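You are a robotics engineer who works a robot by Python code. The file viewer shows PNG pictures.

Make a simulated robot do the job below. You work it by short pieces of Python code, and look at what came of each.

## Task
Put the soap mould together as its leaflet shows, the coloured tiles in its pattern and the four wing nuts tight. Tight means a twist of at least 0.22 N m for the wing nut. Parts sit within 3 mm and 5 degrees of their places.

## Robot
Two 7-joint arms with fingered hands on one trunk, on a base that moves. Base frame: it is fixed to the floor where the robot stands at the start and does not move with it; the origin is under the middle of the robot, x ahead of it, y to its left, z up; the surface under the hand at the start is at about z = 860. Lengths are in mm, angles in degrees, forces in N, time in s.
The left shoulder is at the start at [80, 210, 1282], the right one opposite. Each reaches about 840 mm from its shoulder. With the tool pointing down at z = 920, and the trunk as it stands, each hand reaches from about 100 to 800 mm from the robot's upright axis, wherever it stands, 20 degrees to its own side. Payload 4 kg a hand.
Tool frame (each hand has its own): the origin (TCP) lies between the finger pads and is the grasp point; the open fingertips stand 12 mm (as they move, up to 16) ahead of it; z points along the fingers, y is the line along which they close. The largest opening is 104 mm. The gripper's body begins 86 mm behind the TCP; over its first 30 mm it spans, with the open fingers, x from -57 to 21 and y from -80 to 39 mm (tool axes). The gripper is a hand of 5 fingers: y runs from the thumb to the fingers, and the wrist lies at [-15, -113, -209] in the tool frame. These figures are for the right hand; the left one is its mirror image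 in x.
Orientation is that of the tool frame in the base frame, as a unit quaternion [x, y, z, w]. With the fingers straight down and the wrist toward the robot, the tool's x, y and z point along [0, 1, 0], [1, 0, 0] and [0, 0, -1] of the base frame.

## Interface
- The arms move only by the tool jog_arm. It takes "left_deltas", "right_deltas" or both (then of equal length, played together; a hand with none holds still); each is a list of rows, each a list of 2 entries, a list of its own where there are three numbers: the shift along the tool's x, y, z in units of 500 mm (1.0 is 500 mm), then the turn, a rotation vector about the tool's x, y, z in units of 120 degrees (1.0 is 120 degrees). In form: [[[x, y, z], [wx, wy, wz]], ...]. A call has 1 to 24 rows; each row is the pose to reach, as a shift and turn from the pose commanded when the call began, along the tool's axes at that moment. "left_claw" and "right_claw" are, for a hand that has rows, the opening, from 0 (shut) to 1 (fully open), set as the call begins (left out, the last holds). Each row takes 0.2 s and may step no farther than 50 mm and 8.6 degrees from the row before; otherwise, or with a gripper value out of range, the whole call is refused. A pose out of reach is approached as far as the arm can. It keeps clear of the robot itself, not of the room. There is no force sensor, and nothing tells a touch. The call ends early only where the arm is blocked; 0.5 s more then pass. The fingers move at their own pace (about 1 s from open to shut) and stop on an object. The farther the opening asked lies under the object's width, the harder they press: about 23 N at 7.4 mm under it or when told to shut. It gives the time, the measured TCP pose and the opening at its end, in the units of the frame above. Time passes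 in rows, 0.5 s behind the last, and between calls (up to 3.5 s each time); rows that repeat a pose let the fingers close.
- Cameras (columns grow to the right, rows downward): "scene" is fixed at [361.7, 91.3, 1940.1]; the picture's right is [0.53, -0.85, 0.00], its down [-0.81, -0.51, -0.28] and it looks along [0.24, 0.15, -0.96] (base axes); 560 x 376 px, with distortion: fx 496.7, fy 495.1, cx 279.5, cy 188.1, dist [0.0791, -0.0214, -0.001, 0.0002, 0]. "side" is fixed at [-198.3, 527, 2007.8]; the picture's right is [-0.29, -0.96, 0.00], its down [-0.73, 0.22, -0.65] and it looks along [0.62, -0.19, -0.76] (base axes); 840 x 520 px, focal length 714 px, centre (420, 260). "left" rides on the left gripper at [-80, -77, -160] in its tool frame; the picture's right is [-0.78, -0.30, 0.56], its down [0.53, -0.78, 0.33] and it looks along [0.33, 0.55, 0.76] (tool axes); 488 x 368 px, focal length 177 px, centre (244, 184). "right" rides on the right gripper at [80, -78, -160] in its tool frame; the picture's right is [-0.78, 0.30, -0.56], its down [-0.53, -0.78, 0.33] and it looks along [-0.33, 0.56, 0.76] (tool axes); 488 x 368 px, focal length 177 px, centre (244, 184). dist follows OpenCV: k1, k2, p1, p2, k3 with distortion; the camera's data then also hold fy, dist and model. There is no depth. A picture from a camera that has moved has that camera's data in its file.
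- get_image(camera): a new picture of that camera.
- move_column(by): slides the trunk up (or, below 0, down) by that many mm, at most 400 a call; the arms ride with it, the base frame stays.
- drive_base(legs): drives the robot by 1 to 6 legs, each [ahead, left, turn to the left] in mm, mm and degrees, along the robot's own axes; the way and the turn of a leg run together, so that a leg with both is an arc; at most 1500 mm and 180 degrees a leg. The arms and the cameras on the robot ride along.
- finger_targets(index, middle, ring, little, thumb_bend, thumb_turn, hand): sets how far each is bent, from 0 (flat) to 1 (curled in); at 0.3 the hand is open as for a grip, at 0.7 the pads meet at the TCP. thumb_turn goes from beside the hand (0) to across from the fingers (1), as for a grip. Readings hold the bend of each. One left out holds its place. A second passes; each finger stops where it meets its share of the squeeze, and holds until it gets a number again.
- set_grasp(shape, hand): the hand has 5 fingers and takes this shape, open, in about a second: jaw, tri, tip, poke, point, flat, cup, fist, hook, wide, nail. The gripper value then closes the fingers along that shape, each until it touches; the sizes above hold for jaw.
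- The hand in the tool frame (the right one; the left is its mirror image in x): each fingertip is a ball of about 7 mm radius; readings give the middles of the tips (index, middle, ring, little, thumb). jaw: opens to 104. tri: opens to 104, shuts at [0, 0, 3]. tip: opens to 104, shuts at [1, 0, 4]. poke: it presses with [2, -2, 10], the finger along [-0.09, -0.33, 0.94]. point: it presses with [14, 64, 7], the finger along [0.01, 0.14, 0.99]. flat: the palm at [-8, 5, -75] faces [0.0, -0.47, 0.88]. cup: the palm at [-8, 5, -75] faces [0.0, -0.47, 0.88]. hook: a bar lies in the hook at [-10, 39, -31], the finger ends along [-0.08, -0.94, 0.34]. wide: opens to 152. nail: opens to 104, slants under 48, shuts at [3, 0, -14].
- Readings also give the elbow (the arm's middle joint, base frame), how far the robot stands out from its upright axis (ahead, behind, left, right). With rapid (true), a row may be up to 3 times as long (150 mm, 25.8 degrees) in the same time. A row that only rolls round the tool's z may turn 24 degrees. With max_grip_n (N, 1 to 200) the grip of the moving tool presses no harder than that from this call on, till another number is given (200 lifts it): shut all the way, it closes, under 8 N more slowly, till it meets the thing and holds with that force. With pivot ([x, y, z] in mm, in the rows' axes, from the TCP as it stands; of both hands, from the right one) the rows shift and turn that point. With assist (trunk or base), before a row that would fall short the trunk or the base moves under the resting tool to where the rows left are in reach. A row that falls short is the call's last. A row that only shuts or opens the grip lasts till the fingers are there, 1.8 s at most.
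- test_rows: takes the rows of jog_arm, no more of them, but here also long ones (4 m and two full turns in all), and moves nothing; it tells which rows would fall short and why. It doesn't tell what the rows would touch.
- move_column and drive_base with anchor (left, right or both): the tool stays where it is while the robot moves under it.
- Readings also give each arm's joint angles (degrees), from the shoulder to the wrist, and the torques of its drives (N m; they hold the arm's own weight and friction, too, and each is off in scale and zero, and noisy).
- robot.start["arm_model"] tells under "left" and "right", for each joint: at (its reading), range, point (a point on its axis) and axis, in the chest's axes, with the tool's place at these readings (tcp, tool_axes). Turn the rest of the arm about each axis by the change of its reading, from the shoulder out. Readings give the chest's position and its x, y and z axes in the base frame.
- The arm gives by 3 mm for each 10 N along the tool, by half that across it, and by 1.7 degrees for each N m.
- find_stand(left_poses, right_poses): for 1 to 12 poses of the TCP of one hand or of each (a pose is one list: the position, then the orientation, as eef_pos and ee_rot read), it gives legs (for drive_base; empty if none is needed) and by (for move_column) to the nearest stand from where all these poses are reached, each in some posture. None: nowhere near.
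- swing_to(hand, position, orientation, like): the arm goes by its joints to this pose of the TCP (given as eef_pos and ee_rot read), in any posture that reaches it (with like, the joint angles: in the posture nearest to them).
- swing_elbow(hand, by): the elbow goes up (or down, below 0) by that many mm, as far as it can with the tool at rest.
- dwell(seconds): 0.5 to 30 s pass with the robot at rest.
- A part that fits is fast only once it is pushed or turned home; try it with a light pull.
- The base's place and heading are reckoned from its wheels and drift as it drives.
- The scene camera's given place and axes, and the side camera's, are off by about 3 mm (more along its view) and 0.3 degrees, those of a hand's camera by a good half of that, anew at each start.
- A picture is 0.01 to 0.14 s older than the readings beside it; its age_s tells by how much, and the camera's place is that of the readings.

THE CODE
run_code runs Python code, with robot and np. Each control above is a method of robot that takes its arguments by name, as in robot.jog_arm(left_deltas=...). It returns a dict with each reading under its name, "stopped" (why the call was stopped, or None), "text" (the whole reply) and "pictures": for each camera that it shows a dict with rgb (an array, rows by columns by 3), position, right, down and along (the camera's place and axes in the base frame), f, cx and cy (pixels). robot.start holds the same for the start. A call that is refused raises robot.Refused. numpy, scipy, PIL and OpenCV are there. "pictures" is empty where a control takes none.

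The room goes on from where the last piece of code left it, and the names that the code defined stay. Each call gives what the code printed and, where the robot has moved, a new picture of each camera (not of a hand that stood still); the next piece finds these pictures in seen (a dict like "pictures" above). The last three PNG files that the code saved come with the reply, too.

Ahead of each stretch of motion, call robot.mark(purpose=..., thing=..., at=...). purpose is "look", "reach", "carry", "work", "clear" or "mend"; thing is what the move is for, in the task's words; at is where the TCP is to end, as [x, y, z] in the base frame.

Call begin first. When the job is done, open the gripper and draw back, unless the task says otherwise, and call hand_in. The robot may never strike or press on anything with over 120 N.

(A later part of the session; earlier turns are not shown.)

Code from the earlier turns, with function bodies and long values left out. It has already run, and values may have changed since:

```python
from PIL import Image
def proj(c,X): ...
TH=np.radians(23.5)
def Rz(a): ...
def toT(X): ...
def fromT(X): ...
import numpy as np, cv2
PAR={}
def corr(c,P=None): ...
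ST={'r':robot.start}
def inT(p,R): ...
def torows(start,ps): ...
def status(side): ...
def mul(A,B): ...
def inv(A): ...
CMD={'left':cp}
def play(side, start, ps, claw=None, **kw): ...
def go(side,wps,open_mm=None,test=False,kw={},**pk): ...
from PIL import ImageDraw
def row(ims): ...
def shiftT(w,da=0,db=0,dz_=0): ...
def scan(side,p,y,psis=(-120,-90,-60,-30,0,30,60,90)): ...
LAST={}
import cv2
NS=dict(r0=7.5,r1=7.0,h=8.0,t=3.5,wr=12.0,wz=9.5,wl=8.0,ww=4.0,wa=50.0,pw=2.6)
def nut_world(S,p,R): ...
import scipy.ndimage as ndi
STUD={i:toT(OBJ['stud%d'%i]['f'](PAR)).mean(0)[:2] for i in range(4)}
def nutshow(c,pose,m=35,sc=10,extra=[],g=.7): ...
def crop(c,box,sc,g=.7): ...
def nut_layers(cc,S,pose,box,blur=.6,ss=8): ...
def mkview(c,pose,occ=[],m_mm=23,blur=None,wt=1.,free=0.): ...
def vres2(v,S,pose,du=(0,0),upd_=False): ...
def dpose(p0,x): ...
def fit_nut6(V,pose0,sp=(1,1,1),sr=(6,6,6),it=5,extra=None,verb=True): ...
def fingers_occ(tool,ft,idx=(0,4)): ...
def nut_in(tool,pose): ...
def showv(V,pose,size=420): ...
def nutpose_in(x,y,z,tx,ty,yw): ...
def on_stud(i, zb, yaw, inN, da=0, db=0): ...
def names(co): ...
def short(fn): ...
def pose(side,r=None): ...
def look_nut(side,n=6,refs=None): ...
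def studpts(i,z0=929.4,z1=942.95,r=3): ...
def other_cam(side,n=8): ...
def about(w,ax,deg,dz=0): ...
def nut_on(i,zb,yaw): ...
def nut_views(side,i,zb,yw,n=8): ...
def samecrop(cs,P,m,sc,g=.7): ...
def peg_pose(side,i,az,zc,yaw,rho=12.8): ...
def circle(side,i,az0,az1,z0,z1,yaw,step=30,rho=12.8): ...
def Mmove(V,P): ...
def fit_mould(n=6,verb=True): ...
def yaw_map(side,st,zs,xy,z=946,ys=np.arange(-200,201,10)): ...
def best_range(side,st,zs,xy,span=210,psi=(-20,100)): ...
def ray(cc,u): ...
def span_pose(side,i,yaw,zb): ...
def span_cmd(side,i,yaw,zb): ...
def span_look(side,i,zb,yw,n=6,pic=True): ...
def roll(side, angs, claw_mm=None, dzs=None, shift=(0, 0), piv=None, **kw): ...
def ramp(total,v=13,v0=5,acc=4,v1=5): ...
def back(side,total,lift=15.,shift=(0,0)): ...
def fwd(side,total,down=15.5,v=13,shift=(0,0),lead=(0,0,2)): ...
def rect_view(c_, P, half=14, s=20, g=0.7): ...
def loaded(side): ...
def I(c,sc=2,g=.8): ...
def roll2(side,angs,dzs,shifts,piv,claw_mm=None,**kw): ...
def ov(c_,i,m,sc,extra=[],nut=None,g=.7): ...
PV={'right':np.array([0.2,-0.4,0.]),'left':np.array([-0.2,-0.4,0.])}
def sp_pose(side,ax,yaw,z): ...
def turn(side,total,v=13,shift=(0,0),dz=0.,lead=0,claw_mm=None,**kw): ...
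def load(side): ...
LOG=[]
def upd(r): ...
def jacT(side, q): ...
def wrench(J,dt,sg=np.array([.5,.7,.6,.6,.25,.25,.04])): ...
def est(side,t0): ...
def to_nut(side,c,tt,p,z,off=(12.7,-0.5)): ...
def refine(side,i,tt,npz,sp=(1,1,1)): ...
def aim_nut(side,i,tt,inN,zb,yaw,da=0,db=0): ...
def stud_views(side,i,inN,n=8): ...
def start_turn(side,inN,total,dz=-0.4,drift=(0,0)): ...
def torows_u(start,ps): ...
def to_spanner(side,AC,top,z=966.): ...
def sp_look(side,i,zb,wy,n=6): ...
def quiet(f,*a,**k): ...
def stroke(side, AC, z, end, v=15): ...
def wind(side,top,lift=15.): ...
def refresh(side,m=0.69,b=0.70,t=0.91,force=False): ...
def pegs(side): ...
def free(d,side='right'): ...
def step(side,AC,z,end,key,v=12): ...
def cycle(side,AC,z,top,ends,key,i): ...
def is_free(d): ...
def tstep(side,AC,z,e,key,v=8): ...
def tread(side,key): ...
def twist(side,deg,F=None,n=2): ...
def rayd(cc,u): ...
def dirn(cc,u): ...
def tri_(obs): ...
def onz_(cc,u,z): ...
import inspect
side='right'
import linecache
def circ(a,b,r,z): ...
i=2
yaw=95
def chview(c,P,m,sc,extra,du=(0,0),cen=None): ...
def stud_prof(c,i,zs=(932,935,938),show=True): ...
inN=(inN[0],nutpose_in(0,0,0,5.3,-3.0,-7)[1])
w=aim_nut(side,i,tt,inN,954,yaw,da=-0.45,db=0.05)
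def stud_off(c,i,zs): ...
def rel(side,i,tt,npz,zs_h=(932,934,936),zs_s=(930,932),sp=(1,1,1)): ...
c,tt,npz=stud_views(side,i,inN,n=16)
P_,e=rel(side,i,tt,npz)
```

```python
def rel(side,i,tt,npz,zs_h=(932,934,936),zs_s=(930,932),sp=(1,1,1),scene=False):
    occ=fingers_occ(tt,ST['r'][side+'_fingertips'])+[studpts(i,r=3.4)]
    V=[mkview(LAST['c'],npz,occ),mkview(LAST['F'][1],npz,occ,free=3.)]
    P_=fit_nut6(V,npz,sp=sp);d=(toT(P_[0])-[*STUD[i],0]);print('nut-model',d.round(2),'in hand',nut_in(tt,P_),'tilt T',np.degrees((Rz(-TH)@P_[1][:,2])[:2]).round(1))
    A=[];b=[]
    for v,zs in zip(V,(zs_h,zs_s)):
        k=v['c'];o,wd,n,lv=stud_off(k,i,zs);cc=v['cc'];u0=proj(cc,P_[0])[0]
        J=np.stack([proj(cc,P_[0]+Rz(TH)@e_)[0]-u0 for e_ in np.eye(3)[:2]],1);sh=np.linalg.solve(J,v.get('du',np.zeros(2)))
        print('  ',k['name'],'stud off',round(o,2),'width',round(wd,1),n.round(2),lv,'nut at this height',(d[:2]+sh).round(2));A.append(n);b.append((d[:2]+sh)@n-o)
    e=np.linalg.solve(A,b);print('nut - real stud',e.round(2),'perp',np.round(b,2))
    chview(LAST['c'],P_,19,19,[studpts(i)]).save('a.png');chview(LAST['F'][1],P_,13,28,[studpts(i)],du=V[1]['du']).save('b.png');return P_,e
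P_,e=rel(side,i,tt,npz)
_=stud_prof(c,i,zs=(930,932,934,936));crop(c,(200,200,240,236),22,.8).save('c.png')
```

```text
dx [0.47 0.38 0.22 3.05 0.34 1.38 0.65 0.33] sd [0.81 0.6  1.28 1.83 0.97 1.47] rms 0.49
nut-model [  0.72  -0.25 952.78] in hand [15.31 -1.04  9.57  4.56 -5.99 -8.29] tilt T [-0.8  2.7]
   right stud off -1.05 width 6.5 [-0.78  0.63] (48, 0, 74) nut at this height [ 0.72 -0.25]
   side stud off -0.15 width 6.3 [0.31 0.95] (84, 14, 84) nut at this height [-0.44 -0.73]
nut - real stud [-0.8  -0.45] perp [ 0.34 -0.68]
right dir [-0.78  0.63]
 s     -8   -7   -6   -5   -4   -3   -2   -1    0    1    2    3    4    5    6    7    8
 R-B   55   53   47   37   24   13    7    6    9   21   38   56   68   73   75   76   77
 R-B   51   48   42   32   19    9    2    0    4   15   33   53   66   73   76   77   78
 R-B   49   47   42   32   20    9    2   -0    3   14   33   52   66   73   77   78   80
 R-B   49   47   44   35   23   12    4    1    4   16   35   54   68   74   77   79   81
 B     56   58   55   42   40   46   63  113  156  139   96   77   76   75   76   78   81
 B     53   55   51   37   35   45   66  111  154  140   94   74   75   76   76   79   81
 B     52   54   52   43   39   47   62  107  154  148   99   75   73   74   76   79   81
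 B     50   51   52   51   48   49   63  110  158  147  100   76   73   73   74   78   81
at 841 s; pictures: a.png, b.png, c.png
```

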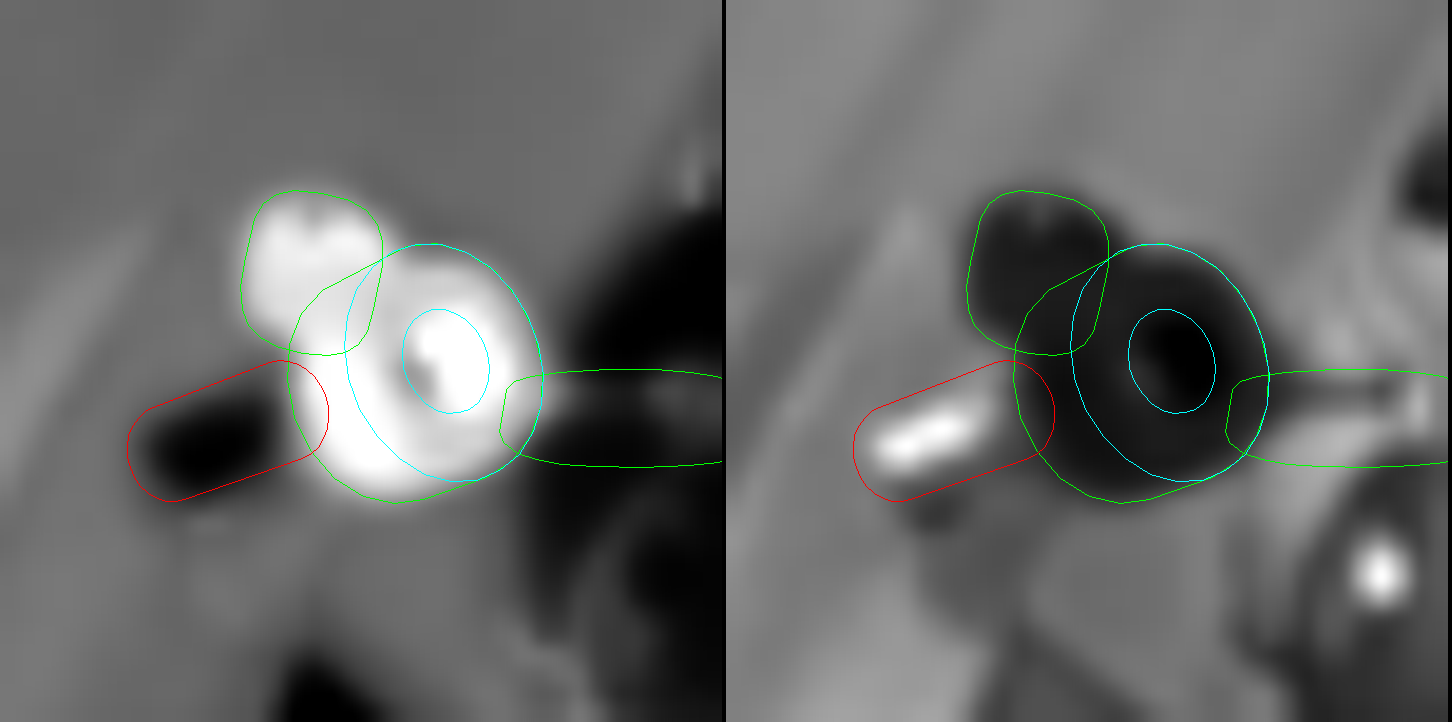

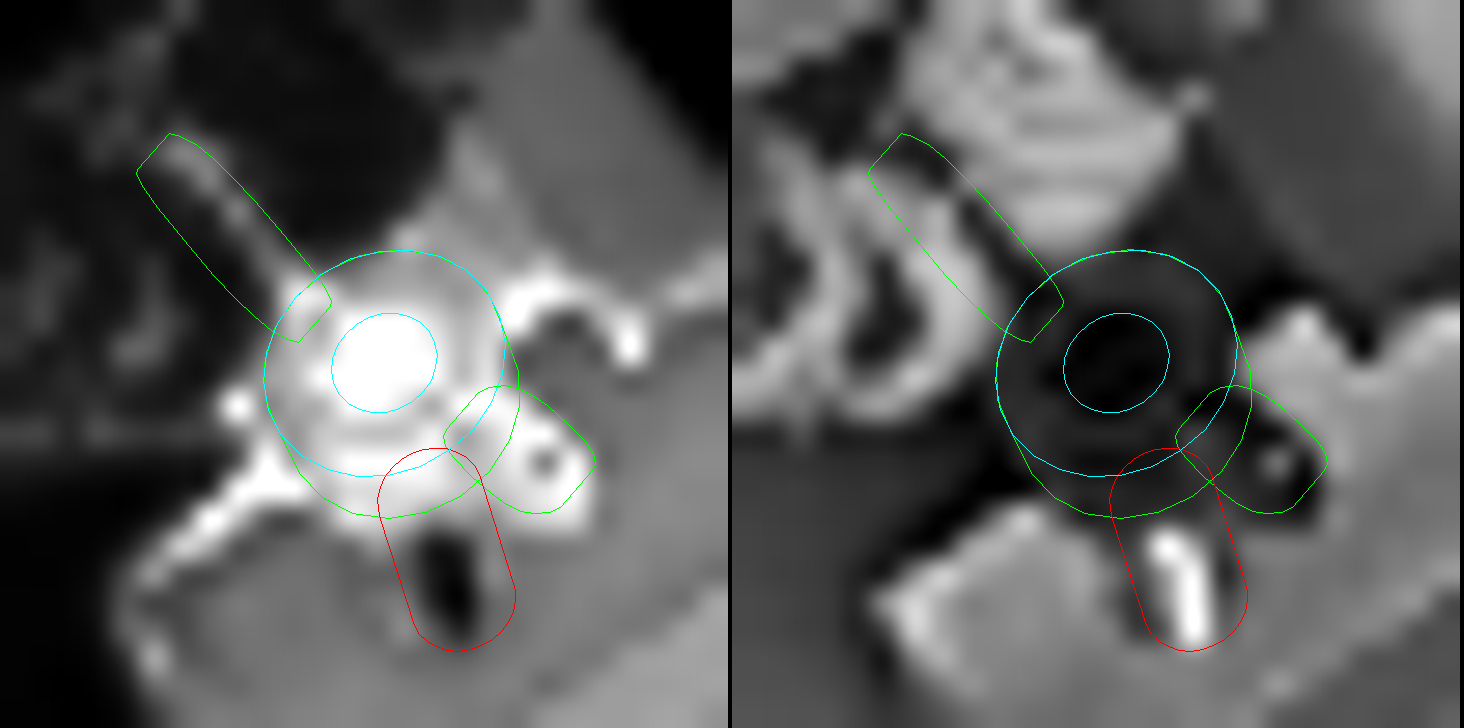

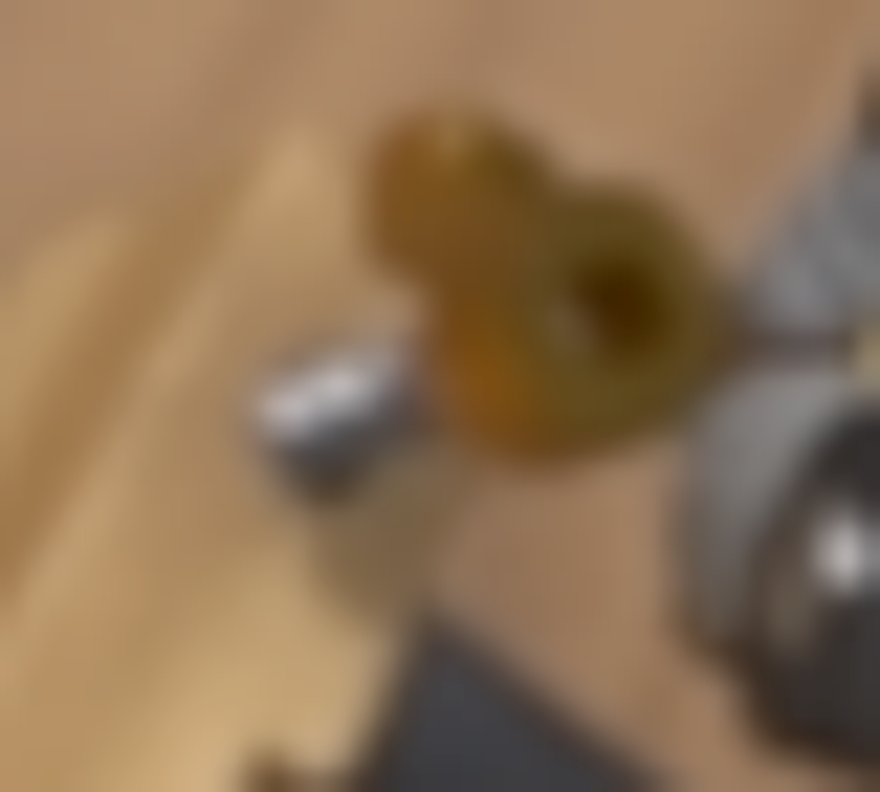

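```python
inN=mul(inv(tt),P_);C=CMD[side];cA=c
ps=[shiftT(C,0.65,0.25,-3),shiftT(C,0.65,0.25,-6.5),shiftT(C,0.65,0.25,-9.3),shiftT(C,0.65,0.25,-11.8)]
tau0=np.array(ST['r']['right_joint torques'])
robot.mark(purpose="carry",thing="wing nut",at=[float(x) for x in ps[-1][0]])
r=play(side,C,ps);status(side);print(wrench(jacT(side,r['right_joint angles']),np.array(r['right_joint torques'])-tau0)[0],r['right_joint torques'],tau0)
c,tt,npz=stud_views(side,i,inN)
```

```text
t=842.3 right T [-79.98 145.13 951.8   94.94   4.98   3.47] w 1.2 q [59.8, 95.0, -123.0, 108.0, 79.2, -16.7, -1.7] elbowT [ -49. -238. 1320.] stopped None
[ 0.12  1.08  1.04 -0.09] [-0.69, 7.61, 2.98, 0.32, 0.14, 0.99, -0.09] [-0.05  7.46  3.05  0.41 -0.02  0.89 -0.02]
true [-81.4  145.23 952.93  94.93   5.01   3.47] cmd [-79.84 145.9  951.36  94.93   4.94   3.46]
nut [ -0.81  -0.11 941.94] [2.3, 5.9, 2.1] [-0.1, -4.6, 2.1]
at 842 s; pictures: scene, right, side, a.png, b.png
```

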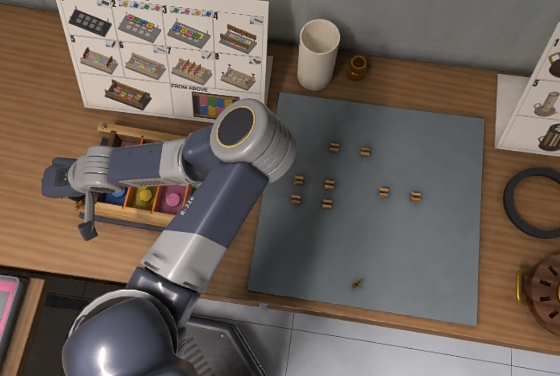

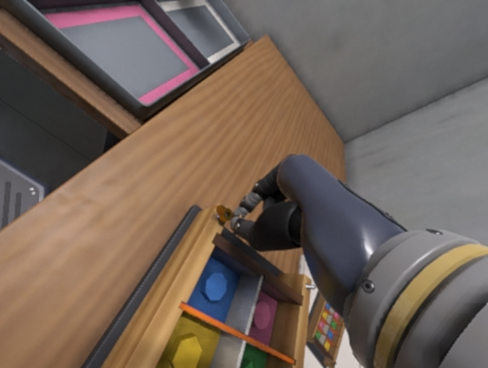

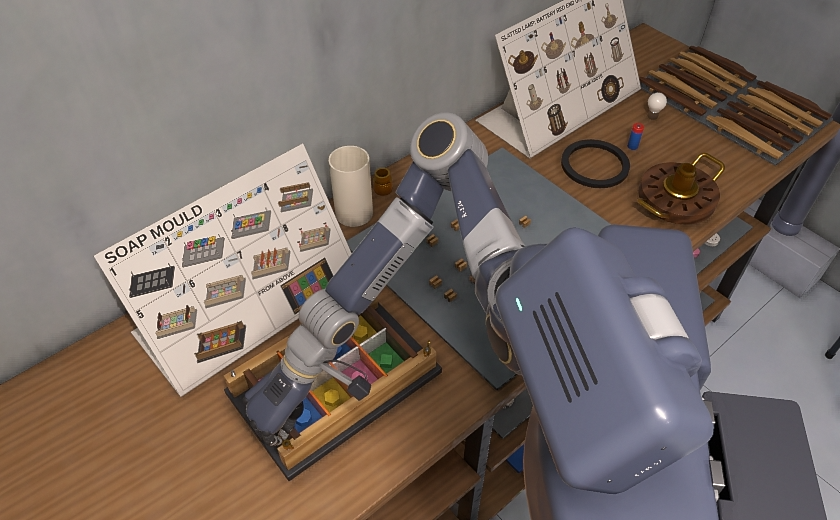

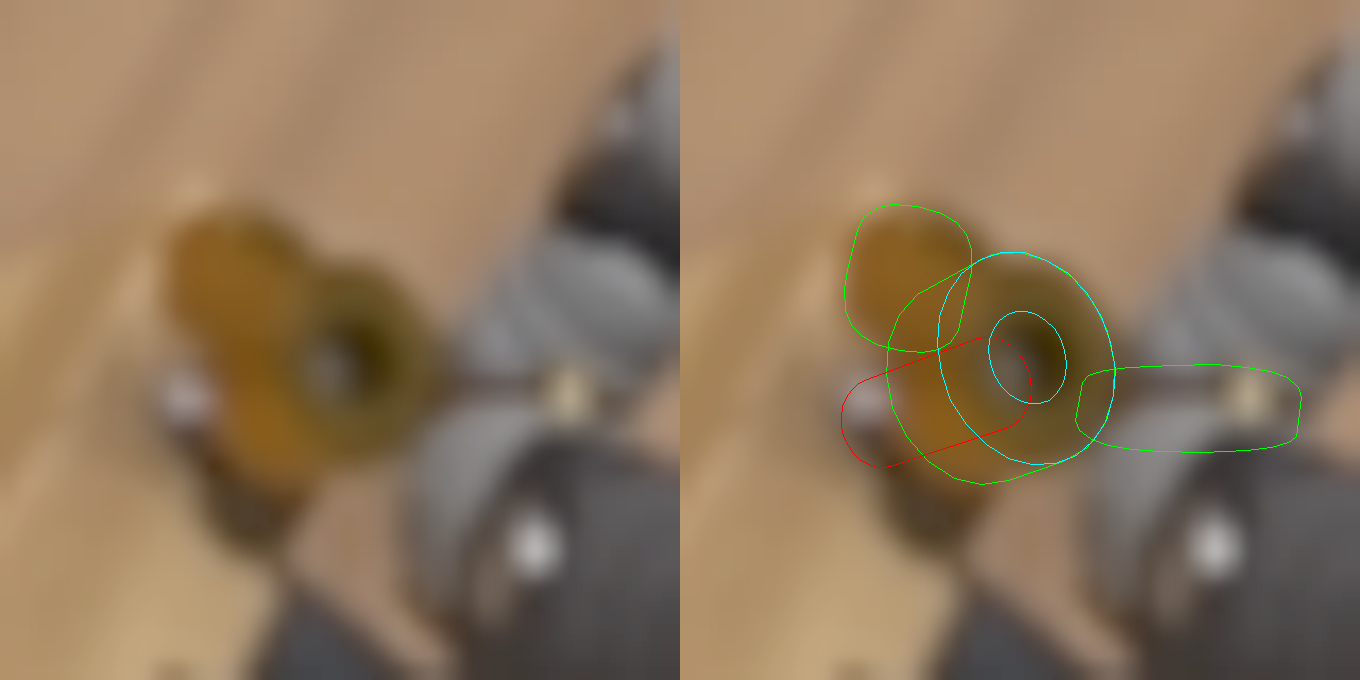

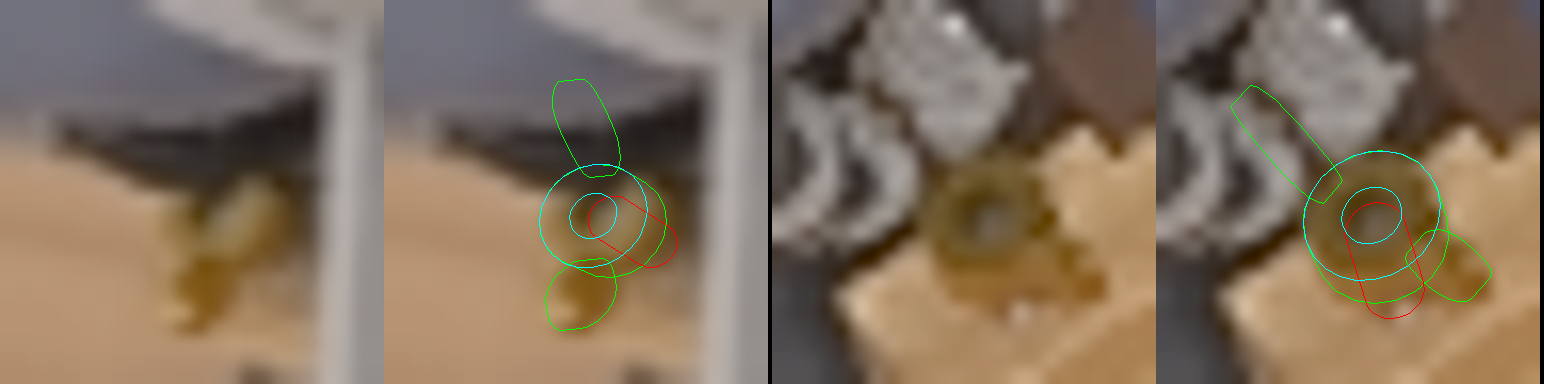

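```python
C=CMD[side];tau0=np.array(ST['r']['right_joint torques'])
ps=[shiftT(C,0,0,-2),shiftT(C,0,0,-4),shiftT(C,0,0,-5.5)]
r=play(side,C,ps);status(side);print(wrench(jacT(side,r['right_joint angles']),np.array(r['right_joint torques'])-tau0)[0],r['right_joint torques'])
c,tt,npz=stud_views(side,i,inN)
```

```text
t=843.3 right T [-80.18 145.66 946.5   95.05   4.98   3.48] w 1.4 q [59.6, 94.0, -123.3, 107.6, 77.7, -16.7, -1.1] elbowT [ -49. -236. 1314.] stopped None
[-0.16  0.39 -0.48  0.09] [-0.68, 7.46, 3.54, 0.35, 0.01, 1.03, -0.01]
true [-79.19 145.47 945.63  95.16   5.1    3.56] cmd [-79.84 145.9  945.86  94.93   4.94   3.46]
nut [  1.43   0.09 934.62] [2.3, 5.9, 2.1] [1.7, -5.8, 2.2]
at 843 s; pictures: scene, right, side, a.png, b.png
```

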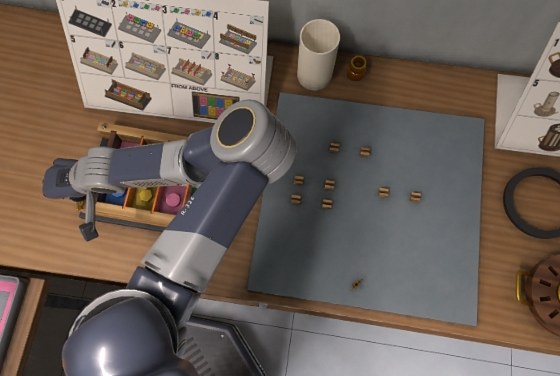

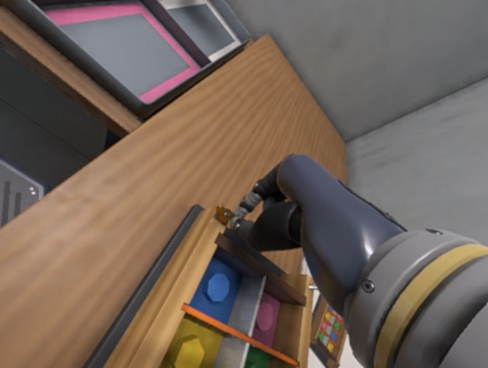

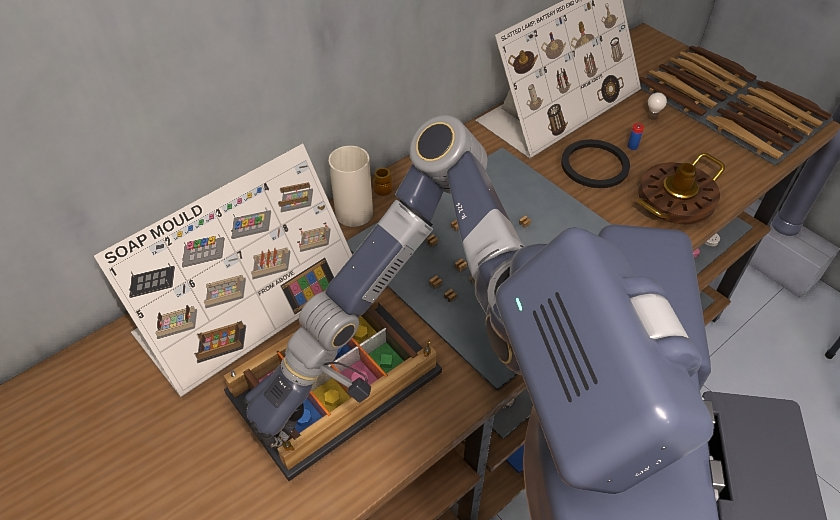

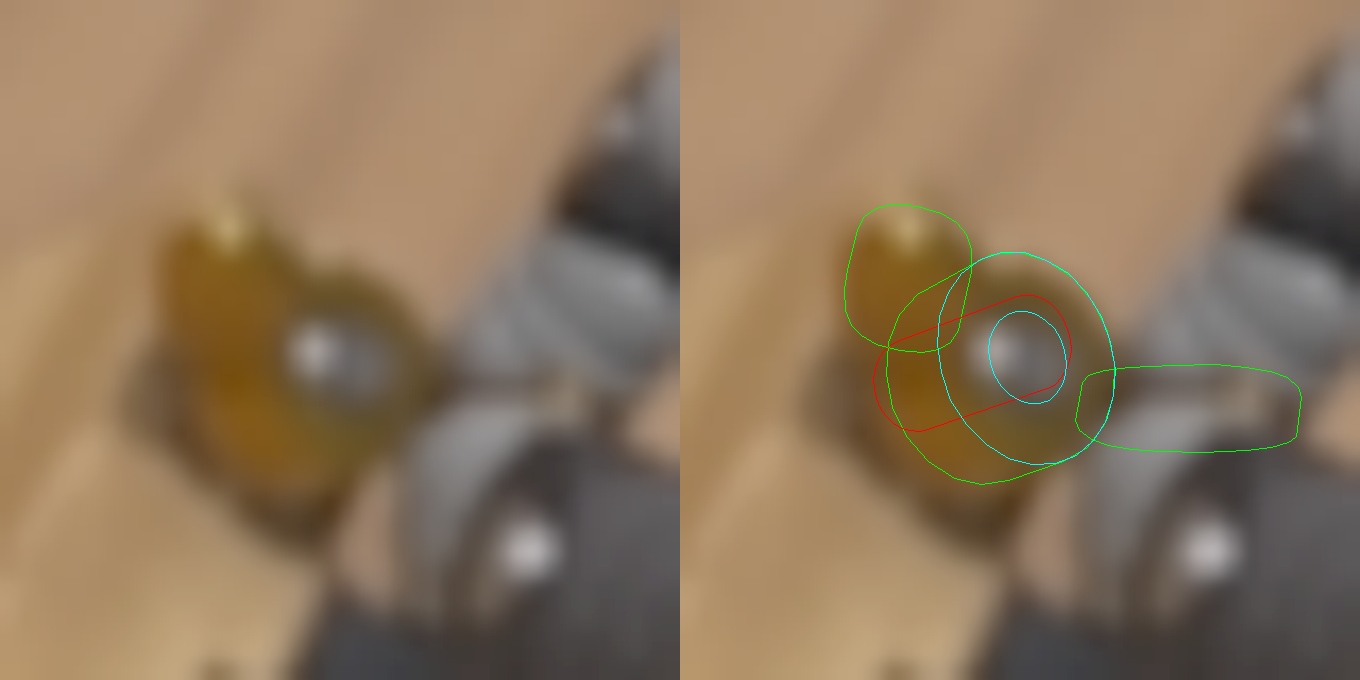

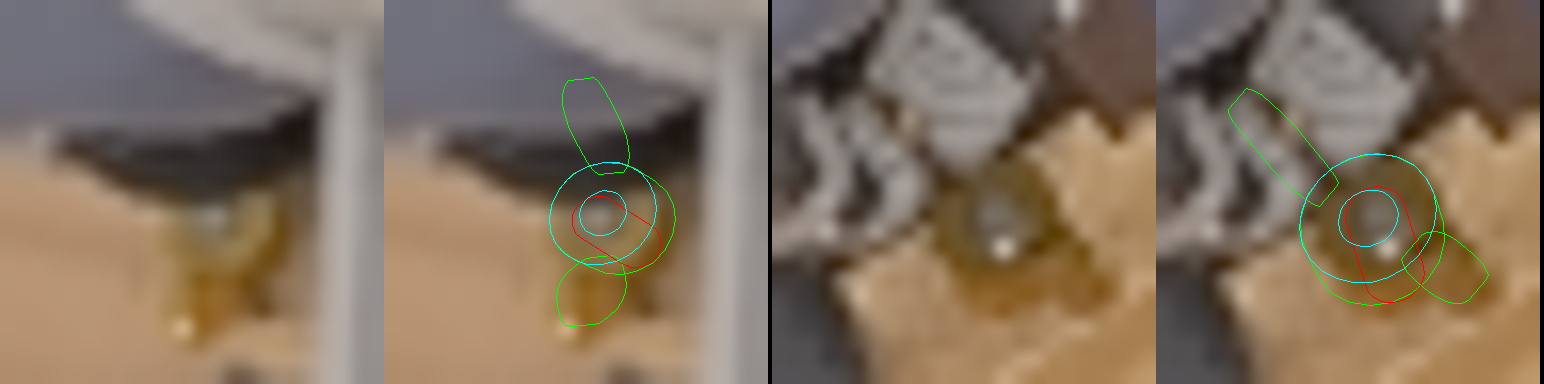

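```python
C=CMD[side];print(toT(mul(C,inN)[0]),STUD[i],nut_in((np.zeros(3),np.eye(3)),inN))
ps=start_turn(side,inN,105,dz=-1.0);print(len(ps))
r=robot.test_rows(right_deltas=torows(C,ps));print(r['text'][:400]);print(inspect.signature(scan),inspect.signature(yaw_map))
for L in LOG[:0]: pass
hits=[(k,''.join(v[2])) for k,v in linecache.cache.items() if k.startswith('code') and len(v)>2 and any('to_spanner(' in l or 'tstep(' in l or 'cycle(' in l for l in v[2]) and int(k[4:])>=250 and int(k[4:])<283]
for k,h in hits: print('#####',k);print(h[:900])
```

```text
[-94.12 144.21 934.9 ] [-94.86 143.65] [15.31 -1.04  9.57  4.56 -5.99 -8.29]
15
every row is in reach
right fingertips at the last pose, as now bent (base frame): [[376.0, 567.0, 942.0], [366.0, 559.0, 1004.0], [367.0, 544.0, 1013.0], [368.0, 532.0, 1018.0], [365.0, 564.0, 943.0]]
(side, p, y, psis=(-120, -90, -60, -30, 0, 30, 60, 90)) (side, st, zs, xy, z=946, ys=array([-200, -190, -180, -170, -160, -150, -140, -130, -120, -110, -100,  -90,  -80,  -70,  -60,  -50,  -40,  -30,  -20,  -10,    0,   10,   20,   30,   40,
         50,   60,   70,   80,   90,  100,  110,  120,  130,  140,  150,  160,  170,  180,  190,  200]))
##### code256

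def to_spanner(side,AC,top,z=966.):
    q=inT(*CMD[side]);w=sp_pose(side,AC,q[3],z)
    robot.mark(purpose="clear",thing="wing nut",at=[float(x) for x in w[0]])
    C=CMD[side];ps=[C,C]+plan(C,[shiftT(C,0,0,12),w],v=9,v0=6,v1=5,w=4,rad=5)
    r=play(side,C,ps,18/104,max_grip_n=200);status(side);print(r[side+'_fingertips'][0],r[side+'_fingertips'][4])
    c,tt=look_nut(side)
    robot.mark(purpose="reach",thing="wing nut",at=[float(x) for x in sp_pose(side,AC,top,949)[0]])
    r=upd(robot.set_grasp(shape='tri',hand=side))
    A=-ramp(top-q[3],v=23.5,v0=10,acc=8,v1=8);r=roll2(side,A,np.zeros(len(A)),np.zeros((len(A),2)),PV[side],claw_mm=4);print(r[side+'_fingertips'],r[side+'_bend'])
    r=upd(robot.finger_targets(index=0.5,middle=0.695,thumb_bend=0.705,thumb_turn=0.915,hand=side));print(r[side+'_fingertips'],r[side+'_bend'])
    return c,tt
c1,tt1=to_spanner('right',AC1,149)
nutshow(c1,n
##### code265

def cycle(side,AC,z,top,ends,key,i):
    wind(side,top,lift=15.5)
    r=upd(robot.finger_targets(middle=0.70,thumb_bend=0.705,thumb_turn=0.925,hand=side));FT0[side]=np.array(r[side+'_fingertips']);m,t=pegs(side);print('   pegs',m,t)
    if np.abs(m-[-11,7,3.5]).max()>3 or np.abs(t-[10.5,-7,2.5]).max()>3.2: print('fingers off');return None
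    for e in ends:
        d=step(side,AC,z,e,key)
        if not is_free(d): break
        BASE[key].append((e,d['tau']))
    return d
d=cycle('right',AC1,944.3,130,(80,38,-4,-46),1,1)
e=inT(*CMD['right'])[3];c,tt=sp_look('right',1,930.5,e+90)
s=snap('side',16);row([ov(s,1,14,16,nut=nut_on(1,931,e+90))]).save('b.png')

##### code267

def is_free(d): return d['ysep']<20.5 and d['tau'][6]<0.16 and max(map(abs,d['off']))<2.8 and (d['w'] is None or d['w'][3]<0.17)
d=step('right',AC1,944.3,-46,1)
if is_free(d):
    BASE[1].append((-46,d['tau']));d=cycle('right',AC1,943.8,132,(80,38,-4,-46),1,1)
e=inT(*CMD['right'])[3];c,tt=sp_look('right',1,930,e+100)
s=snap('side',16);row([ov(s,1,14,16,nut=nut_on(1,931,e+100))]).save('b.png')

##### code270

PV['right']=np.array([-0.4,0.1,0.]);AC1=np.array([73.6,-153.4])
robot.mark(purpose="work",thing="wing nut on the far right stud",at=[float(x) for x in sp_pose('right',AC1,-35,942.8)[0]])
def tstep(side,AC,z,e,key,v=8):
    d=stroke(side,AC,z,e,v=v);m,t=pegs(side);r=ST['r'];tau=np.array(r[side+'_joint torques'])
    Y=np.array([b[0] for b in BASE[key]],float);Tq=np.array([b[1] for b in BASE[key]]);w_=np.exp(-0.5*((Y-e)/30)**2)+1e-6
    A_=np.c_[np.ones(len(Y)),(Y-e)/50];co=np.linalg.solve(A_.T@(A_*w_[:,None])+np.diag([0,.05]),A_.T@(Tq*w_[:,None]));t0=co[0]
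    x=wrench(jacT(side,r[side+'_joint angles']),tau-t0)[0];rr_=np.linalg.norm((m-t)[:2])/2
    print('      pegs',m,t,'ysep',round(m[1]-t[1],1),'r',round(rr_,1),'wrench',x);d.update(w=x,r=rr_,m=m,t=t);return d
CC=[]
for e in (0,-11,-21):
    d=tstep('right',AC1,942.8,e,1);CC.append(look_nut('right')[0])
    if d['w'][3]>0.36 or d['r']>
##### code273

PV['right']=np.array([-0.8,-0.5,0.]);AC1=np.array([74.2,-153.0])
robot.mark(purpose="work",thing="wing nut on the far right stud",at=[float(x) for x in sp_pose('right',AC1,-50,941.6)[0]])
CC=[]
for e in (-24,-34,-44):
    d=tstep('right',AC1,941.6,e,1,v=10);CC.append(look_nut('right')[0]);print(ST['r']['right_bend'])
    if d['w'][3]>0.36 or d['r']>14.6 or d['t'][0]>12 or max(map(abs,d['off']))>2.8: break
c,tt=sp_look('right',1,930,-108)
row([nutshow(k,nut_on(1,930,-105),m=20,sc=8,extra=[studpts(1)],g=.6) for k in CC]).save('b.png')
at 843 s; pictures: scene, side
```

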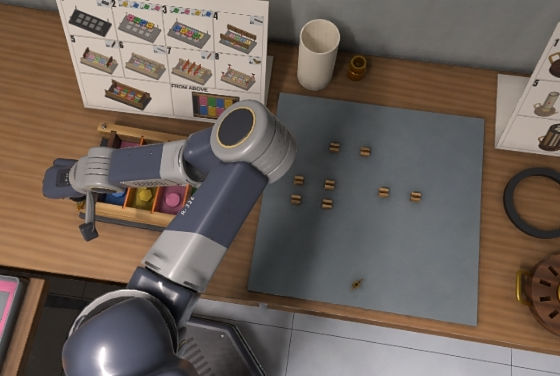

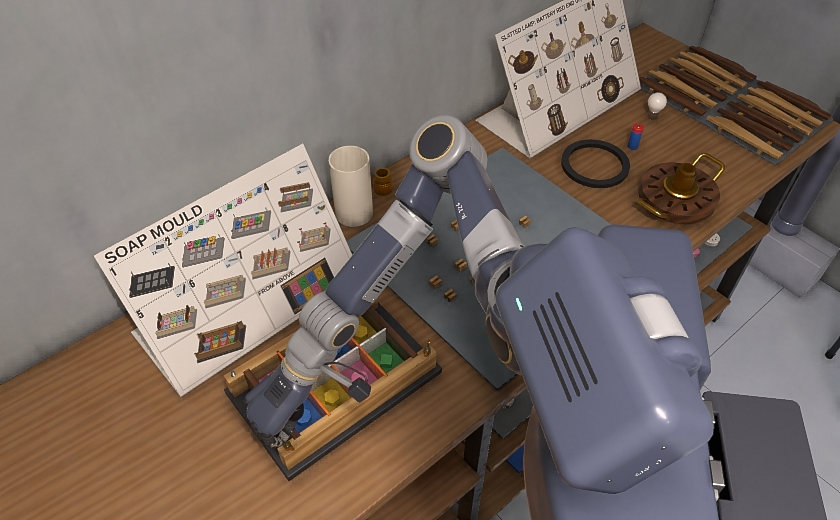

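```python
inN=(np.array([14.9,-1.0,10.0]),inN[1]);ps=start_turn(side,inN,105,dz=-1.0)
robot.mark(purpose="work",thing="wing nut on the near left stud",at=[float(x) for x in ps[-1][0]])
r=play(side,C,ps);status(side);print(r['right_joint torques'],r['right_fingertips'][0],r['right_fingertips'][4])
c,tt,npz=stud_views(side,i,inN);AC2=toT(mul(CMD[side],inN)[0])[:2];print(AC2,inT(*CMD[side]))
```

```text
t=846.7 right T [-95.75 130.18 946.   -10.41   2.34  -5.88] w 1.8 q [32.1, 64.1, -100.7, 105.5, 31.6, -115.5, 121.0] elbowT [ -55. -101. 1154.] stopped None
[-1.64, 6.88, 2.05, 2.43, -0.1, -0.04, -0.09] [0.4, 5.5, 2.6] [-0.5, -4.7, 2.1]
true [-95.46 128.37 945.12  -9.93   2.38  -6.11] cmd [-95.72 130.52 944.86 -10.07   2.06  -5.67]
nut [  1.48  -1.59 933.67] [0.4, 5.5, 2.6] [-0.5, -4.7, 2.1]
[-93.68 144.31] [-95.72 130.52 944.86 -10.07   2.06  -5.67]
at 847 s; pictures: scene, right, side, a.png, b.png
```

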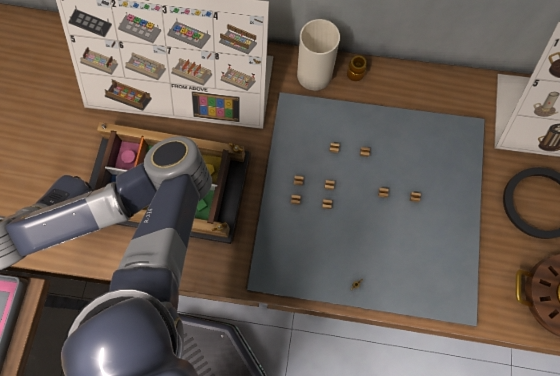

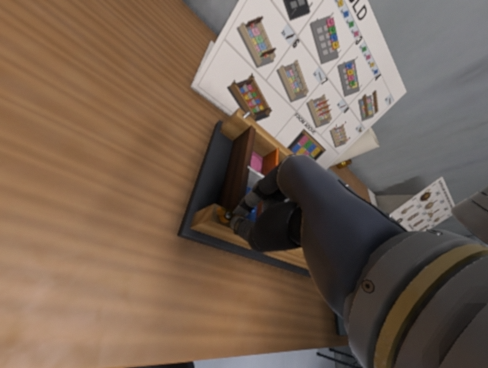

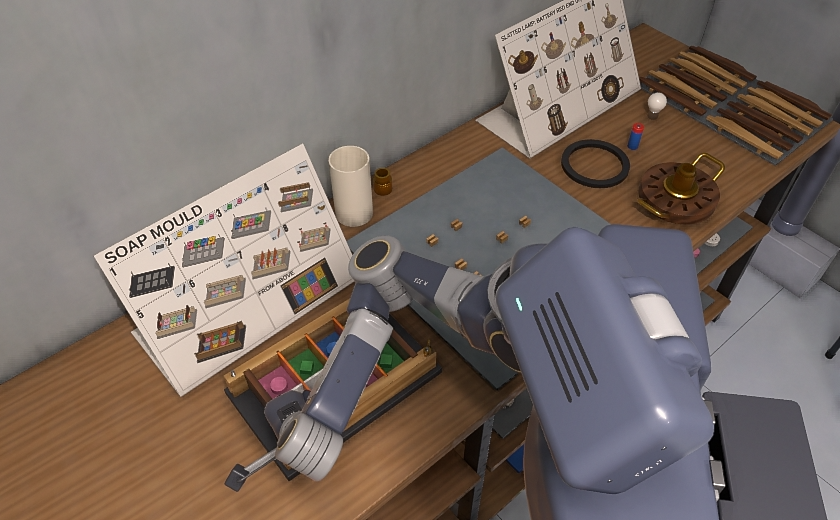

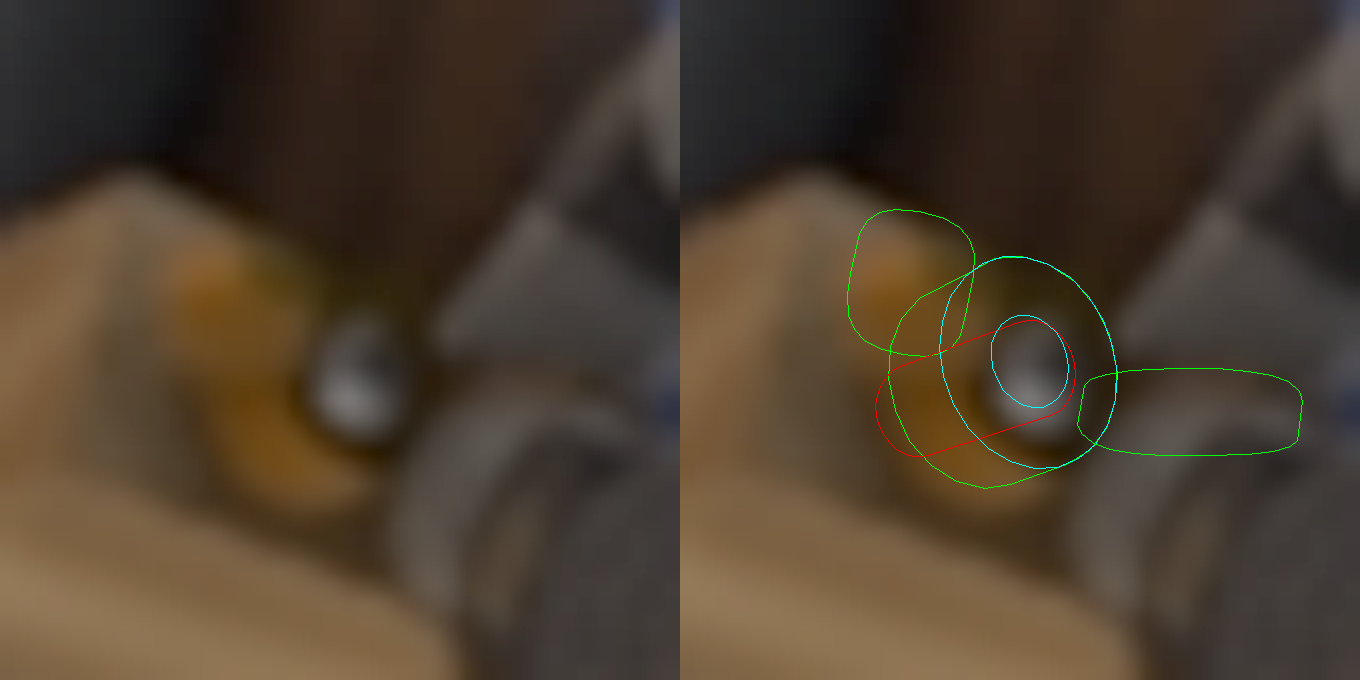

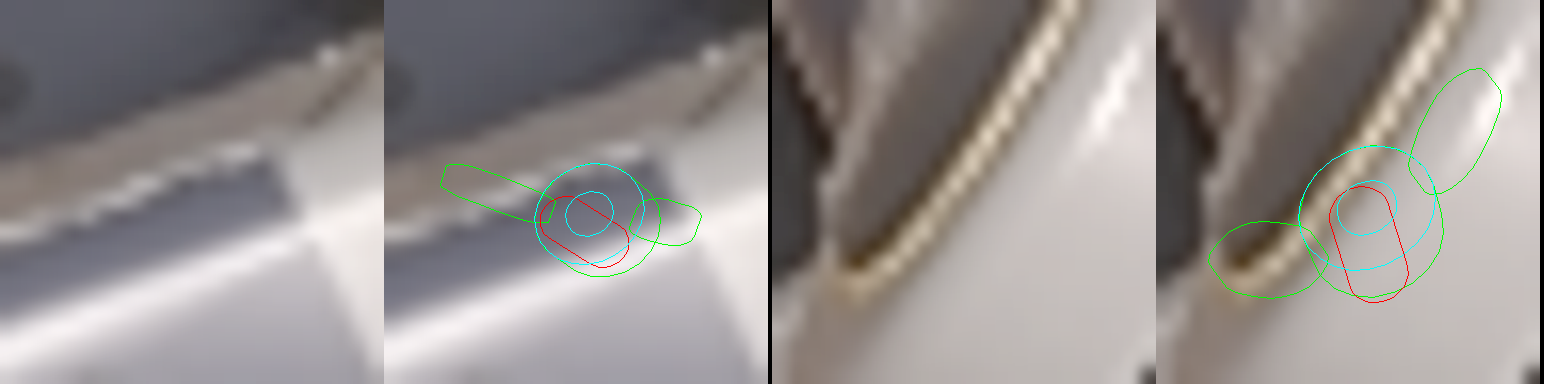

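```python
print(ST['r']["right joints allow a turn about the tool's z of"],[j['range'] for j in robot.start['arm_model']['right']['joints']] if 'joints' in robot.start['arm_model']['right'] else robot.start['arm_model']['right'].keys())
C=CMD[side]
for tot in (12,20,28):
    ps=start_turn(side,inN,tot,dz=-0.1);r=robot.test_rows(right_deltas=torows(C,ps));print(tot,r['text'].split('\nright fingertips')[0][:300])
PV['right']=np.array([0,-0.1,0.])
for ys in ([-10,-15,-20,-25,-30,-35],list(range(-10,221,10))):
    ps=[sp_pose(side,AC2,y,955) for y in ys];r=robot.test_rows(right_deltas=torows_u(C,ps));print(ys[-1],r['text'].split('\nright fingertips')[0][:500])
```

```text
[50.0, -90.0] dict_keys(['at', 'range', 'point', 'axis', 'slides', 'tcp', 'tool_axes'])
12 every row is in reach
20 every row is in reach
28 every row is in reach
-35 every row is in reach
220 every row is in reach
at 847 s; pictures: scene, side
```

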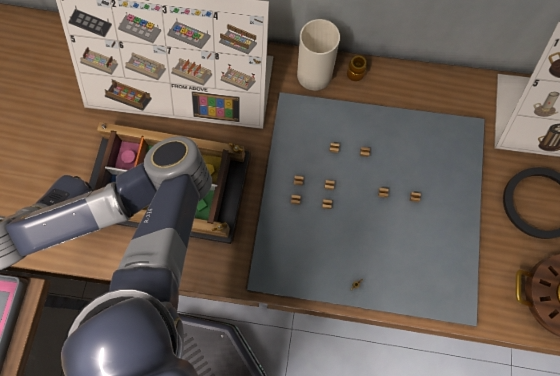

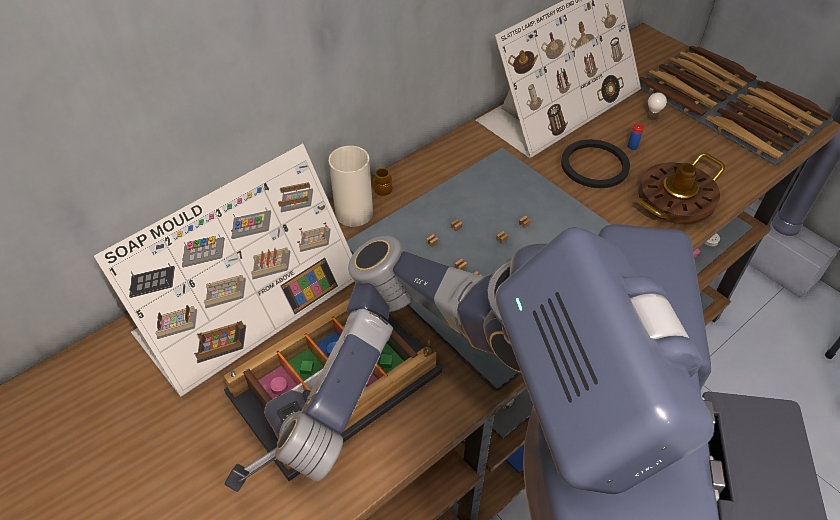

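```python
C=CMD[side];ps=start_turn(side,inN,15,dz=-0.05,drift=(-0.5,-0.2))
r=play(side,C,ps);status(side)
AC2=np.array([-94.5,144.1])
c1,tt1=to_spanner(side,AC2,186)
nutshow(c1,nut_on(i,935.4,75),m=22,sc=15,extra=[studpts(i)],g=.6).save('b.png')
c,tt=sp_look(side,i,935.4,75)
```

```text
t=847.8 right T [-99.56 131.18 945.9  -25.46   0.58  -6.13] w 1.8 q [25.4, 72.4, -103.0, 98.8, 50.0, -115.6, 139.9] elbowT [ -48.  -67. 1195.] stopped None
t=850.7 right T [-94.17 144.33 965.3  -24.8    0.21   0.08] w 18.3 q [27.1, 79.3, -104.2, 102.5, 54.6, -109.1, 143.6] elbowT [ -38.  -76. 1232.] stopped None
[-0.2, 15.6, 3.9] [0.6, -17.3, 2.7]
true [-97.61 144.99 967.55 -24.83   0.18  -0.09] cmd [-94.41 144.06 966.   -25.07   0.     0.  ]
t=853.8 right T [-94.23 142.93 966.    71.89  -0.15  -0.07] w 66.0 q [55.3, 100.5, -123.4, 115.8, 46.0, -27.6, 59.7] elbowT [ -46. -212. 1345.] stopped None
  cmd [ -94.6   144.09  966.   -174.      0.      0.  ] tau [-0.05, 7.81, 2.41, 0.02, -0.21, 0.53, -0.1] tips [6.8, 51.5, 4.6] [0.1, -33.3, 2.6]
[[6.8, 51.5, 4.6], [-8.0, 35.0, 3.8], [-25.5, -6.7, -55.4], [-37.0, -7.3, -62.1], [0.1, -33.3, 2.6]] [0.34, 0.49, 0.95, 0.96, 0.49, 1.0]
[[6.1, 49.6, 5.1], [-11.1, 9.7, 4.9], [-25.5, -6.7, -55.4], [-37.0, -7.3, -62.1], [10.7, -9.4, 2.5]] [0.35, 0.68, 0.95, 0.96, 0.69, 0.96]
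true [-97.39 143.44 968.1   71.78   0.13  -0.05] cmd [ -94.6   144.09  966.   -174.      0.      0.  ]
   pegs [-11.1   9.7   4.9] [10.7 -9.4  2.5] mid-stud [ -2.3  -0.1 964.4] r 14.5
at 855 s; pictures: scene, right, side, b.png, a.png
```

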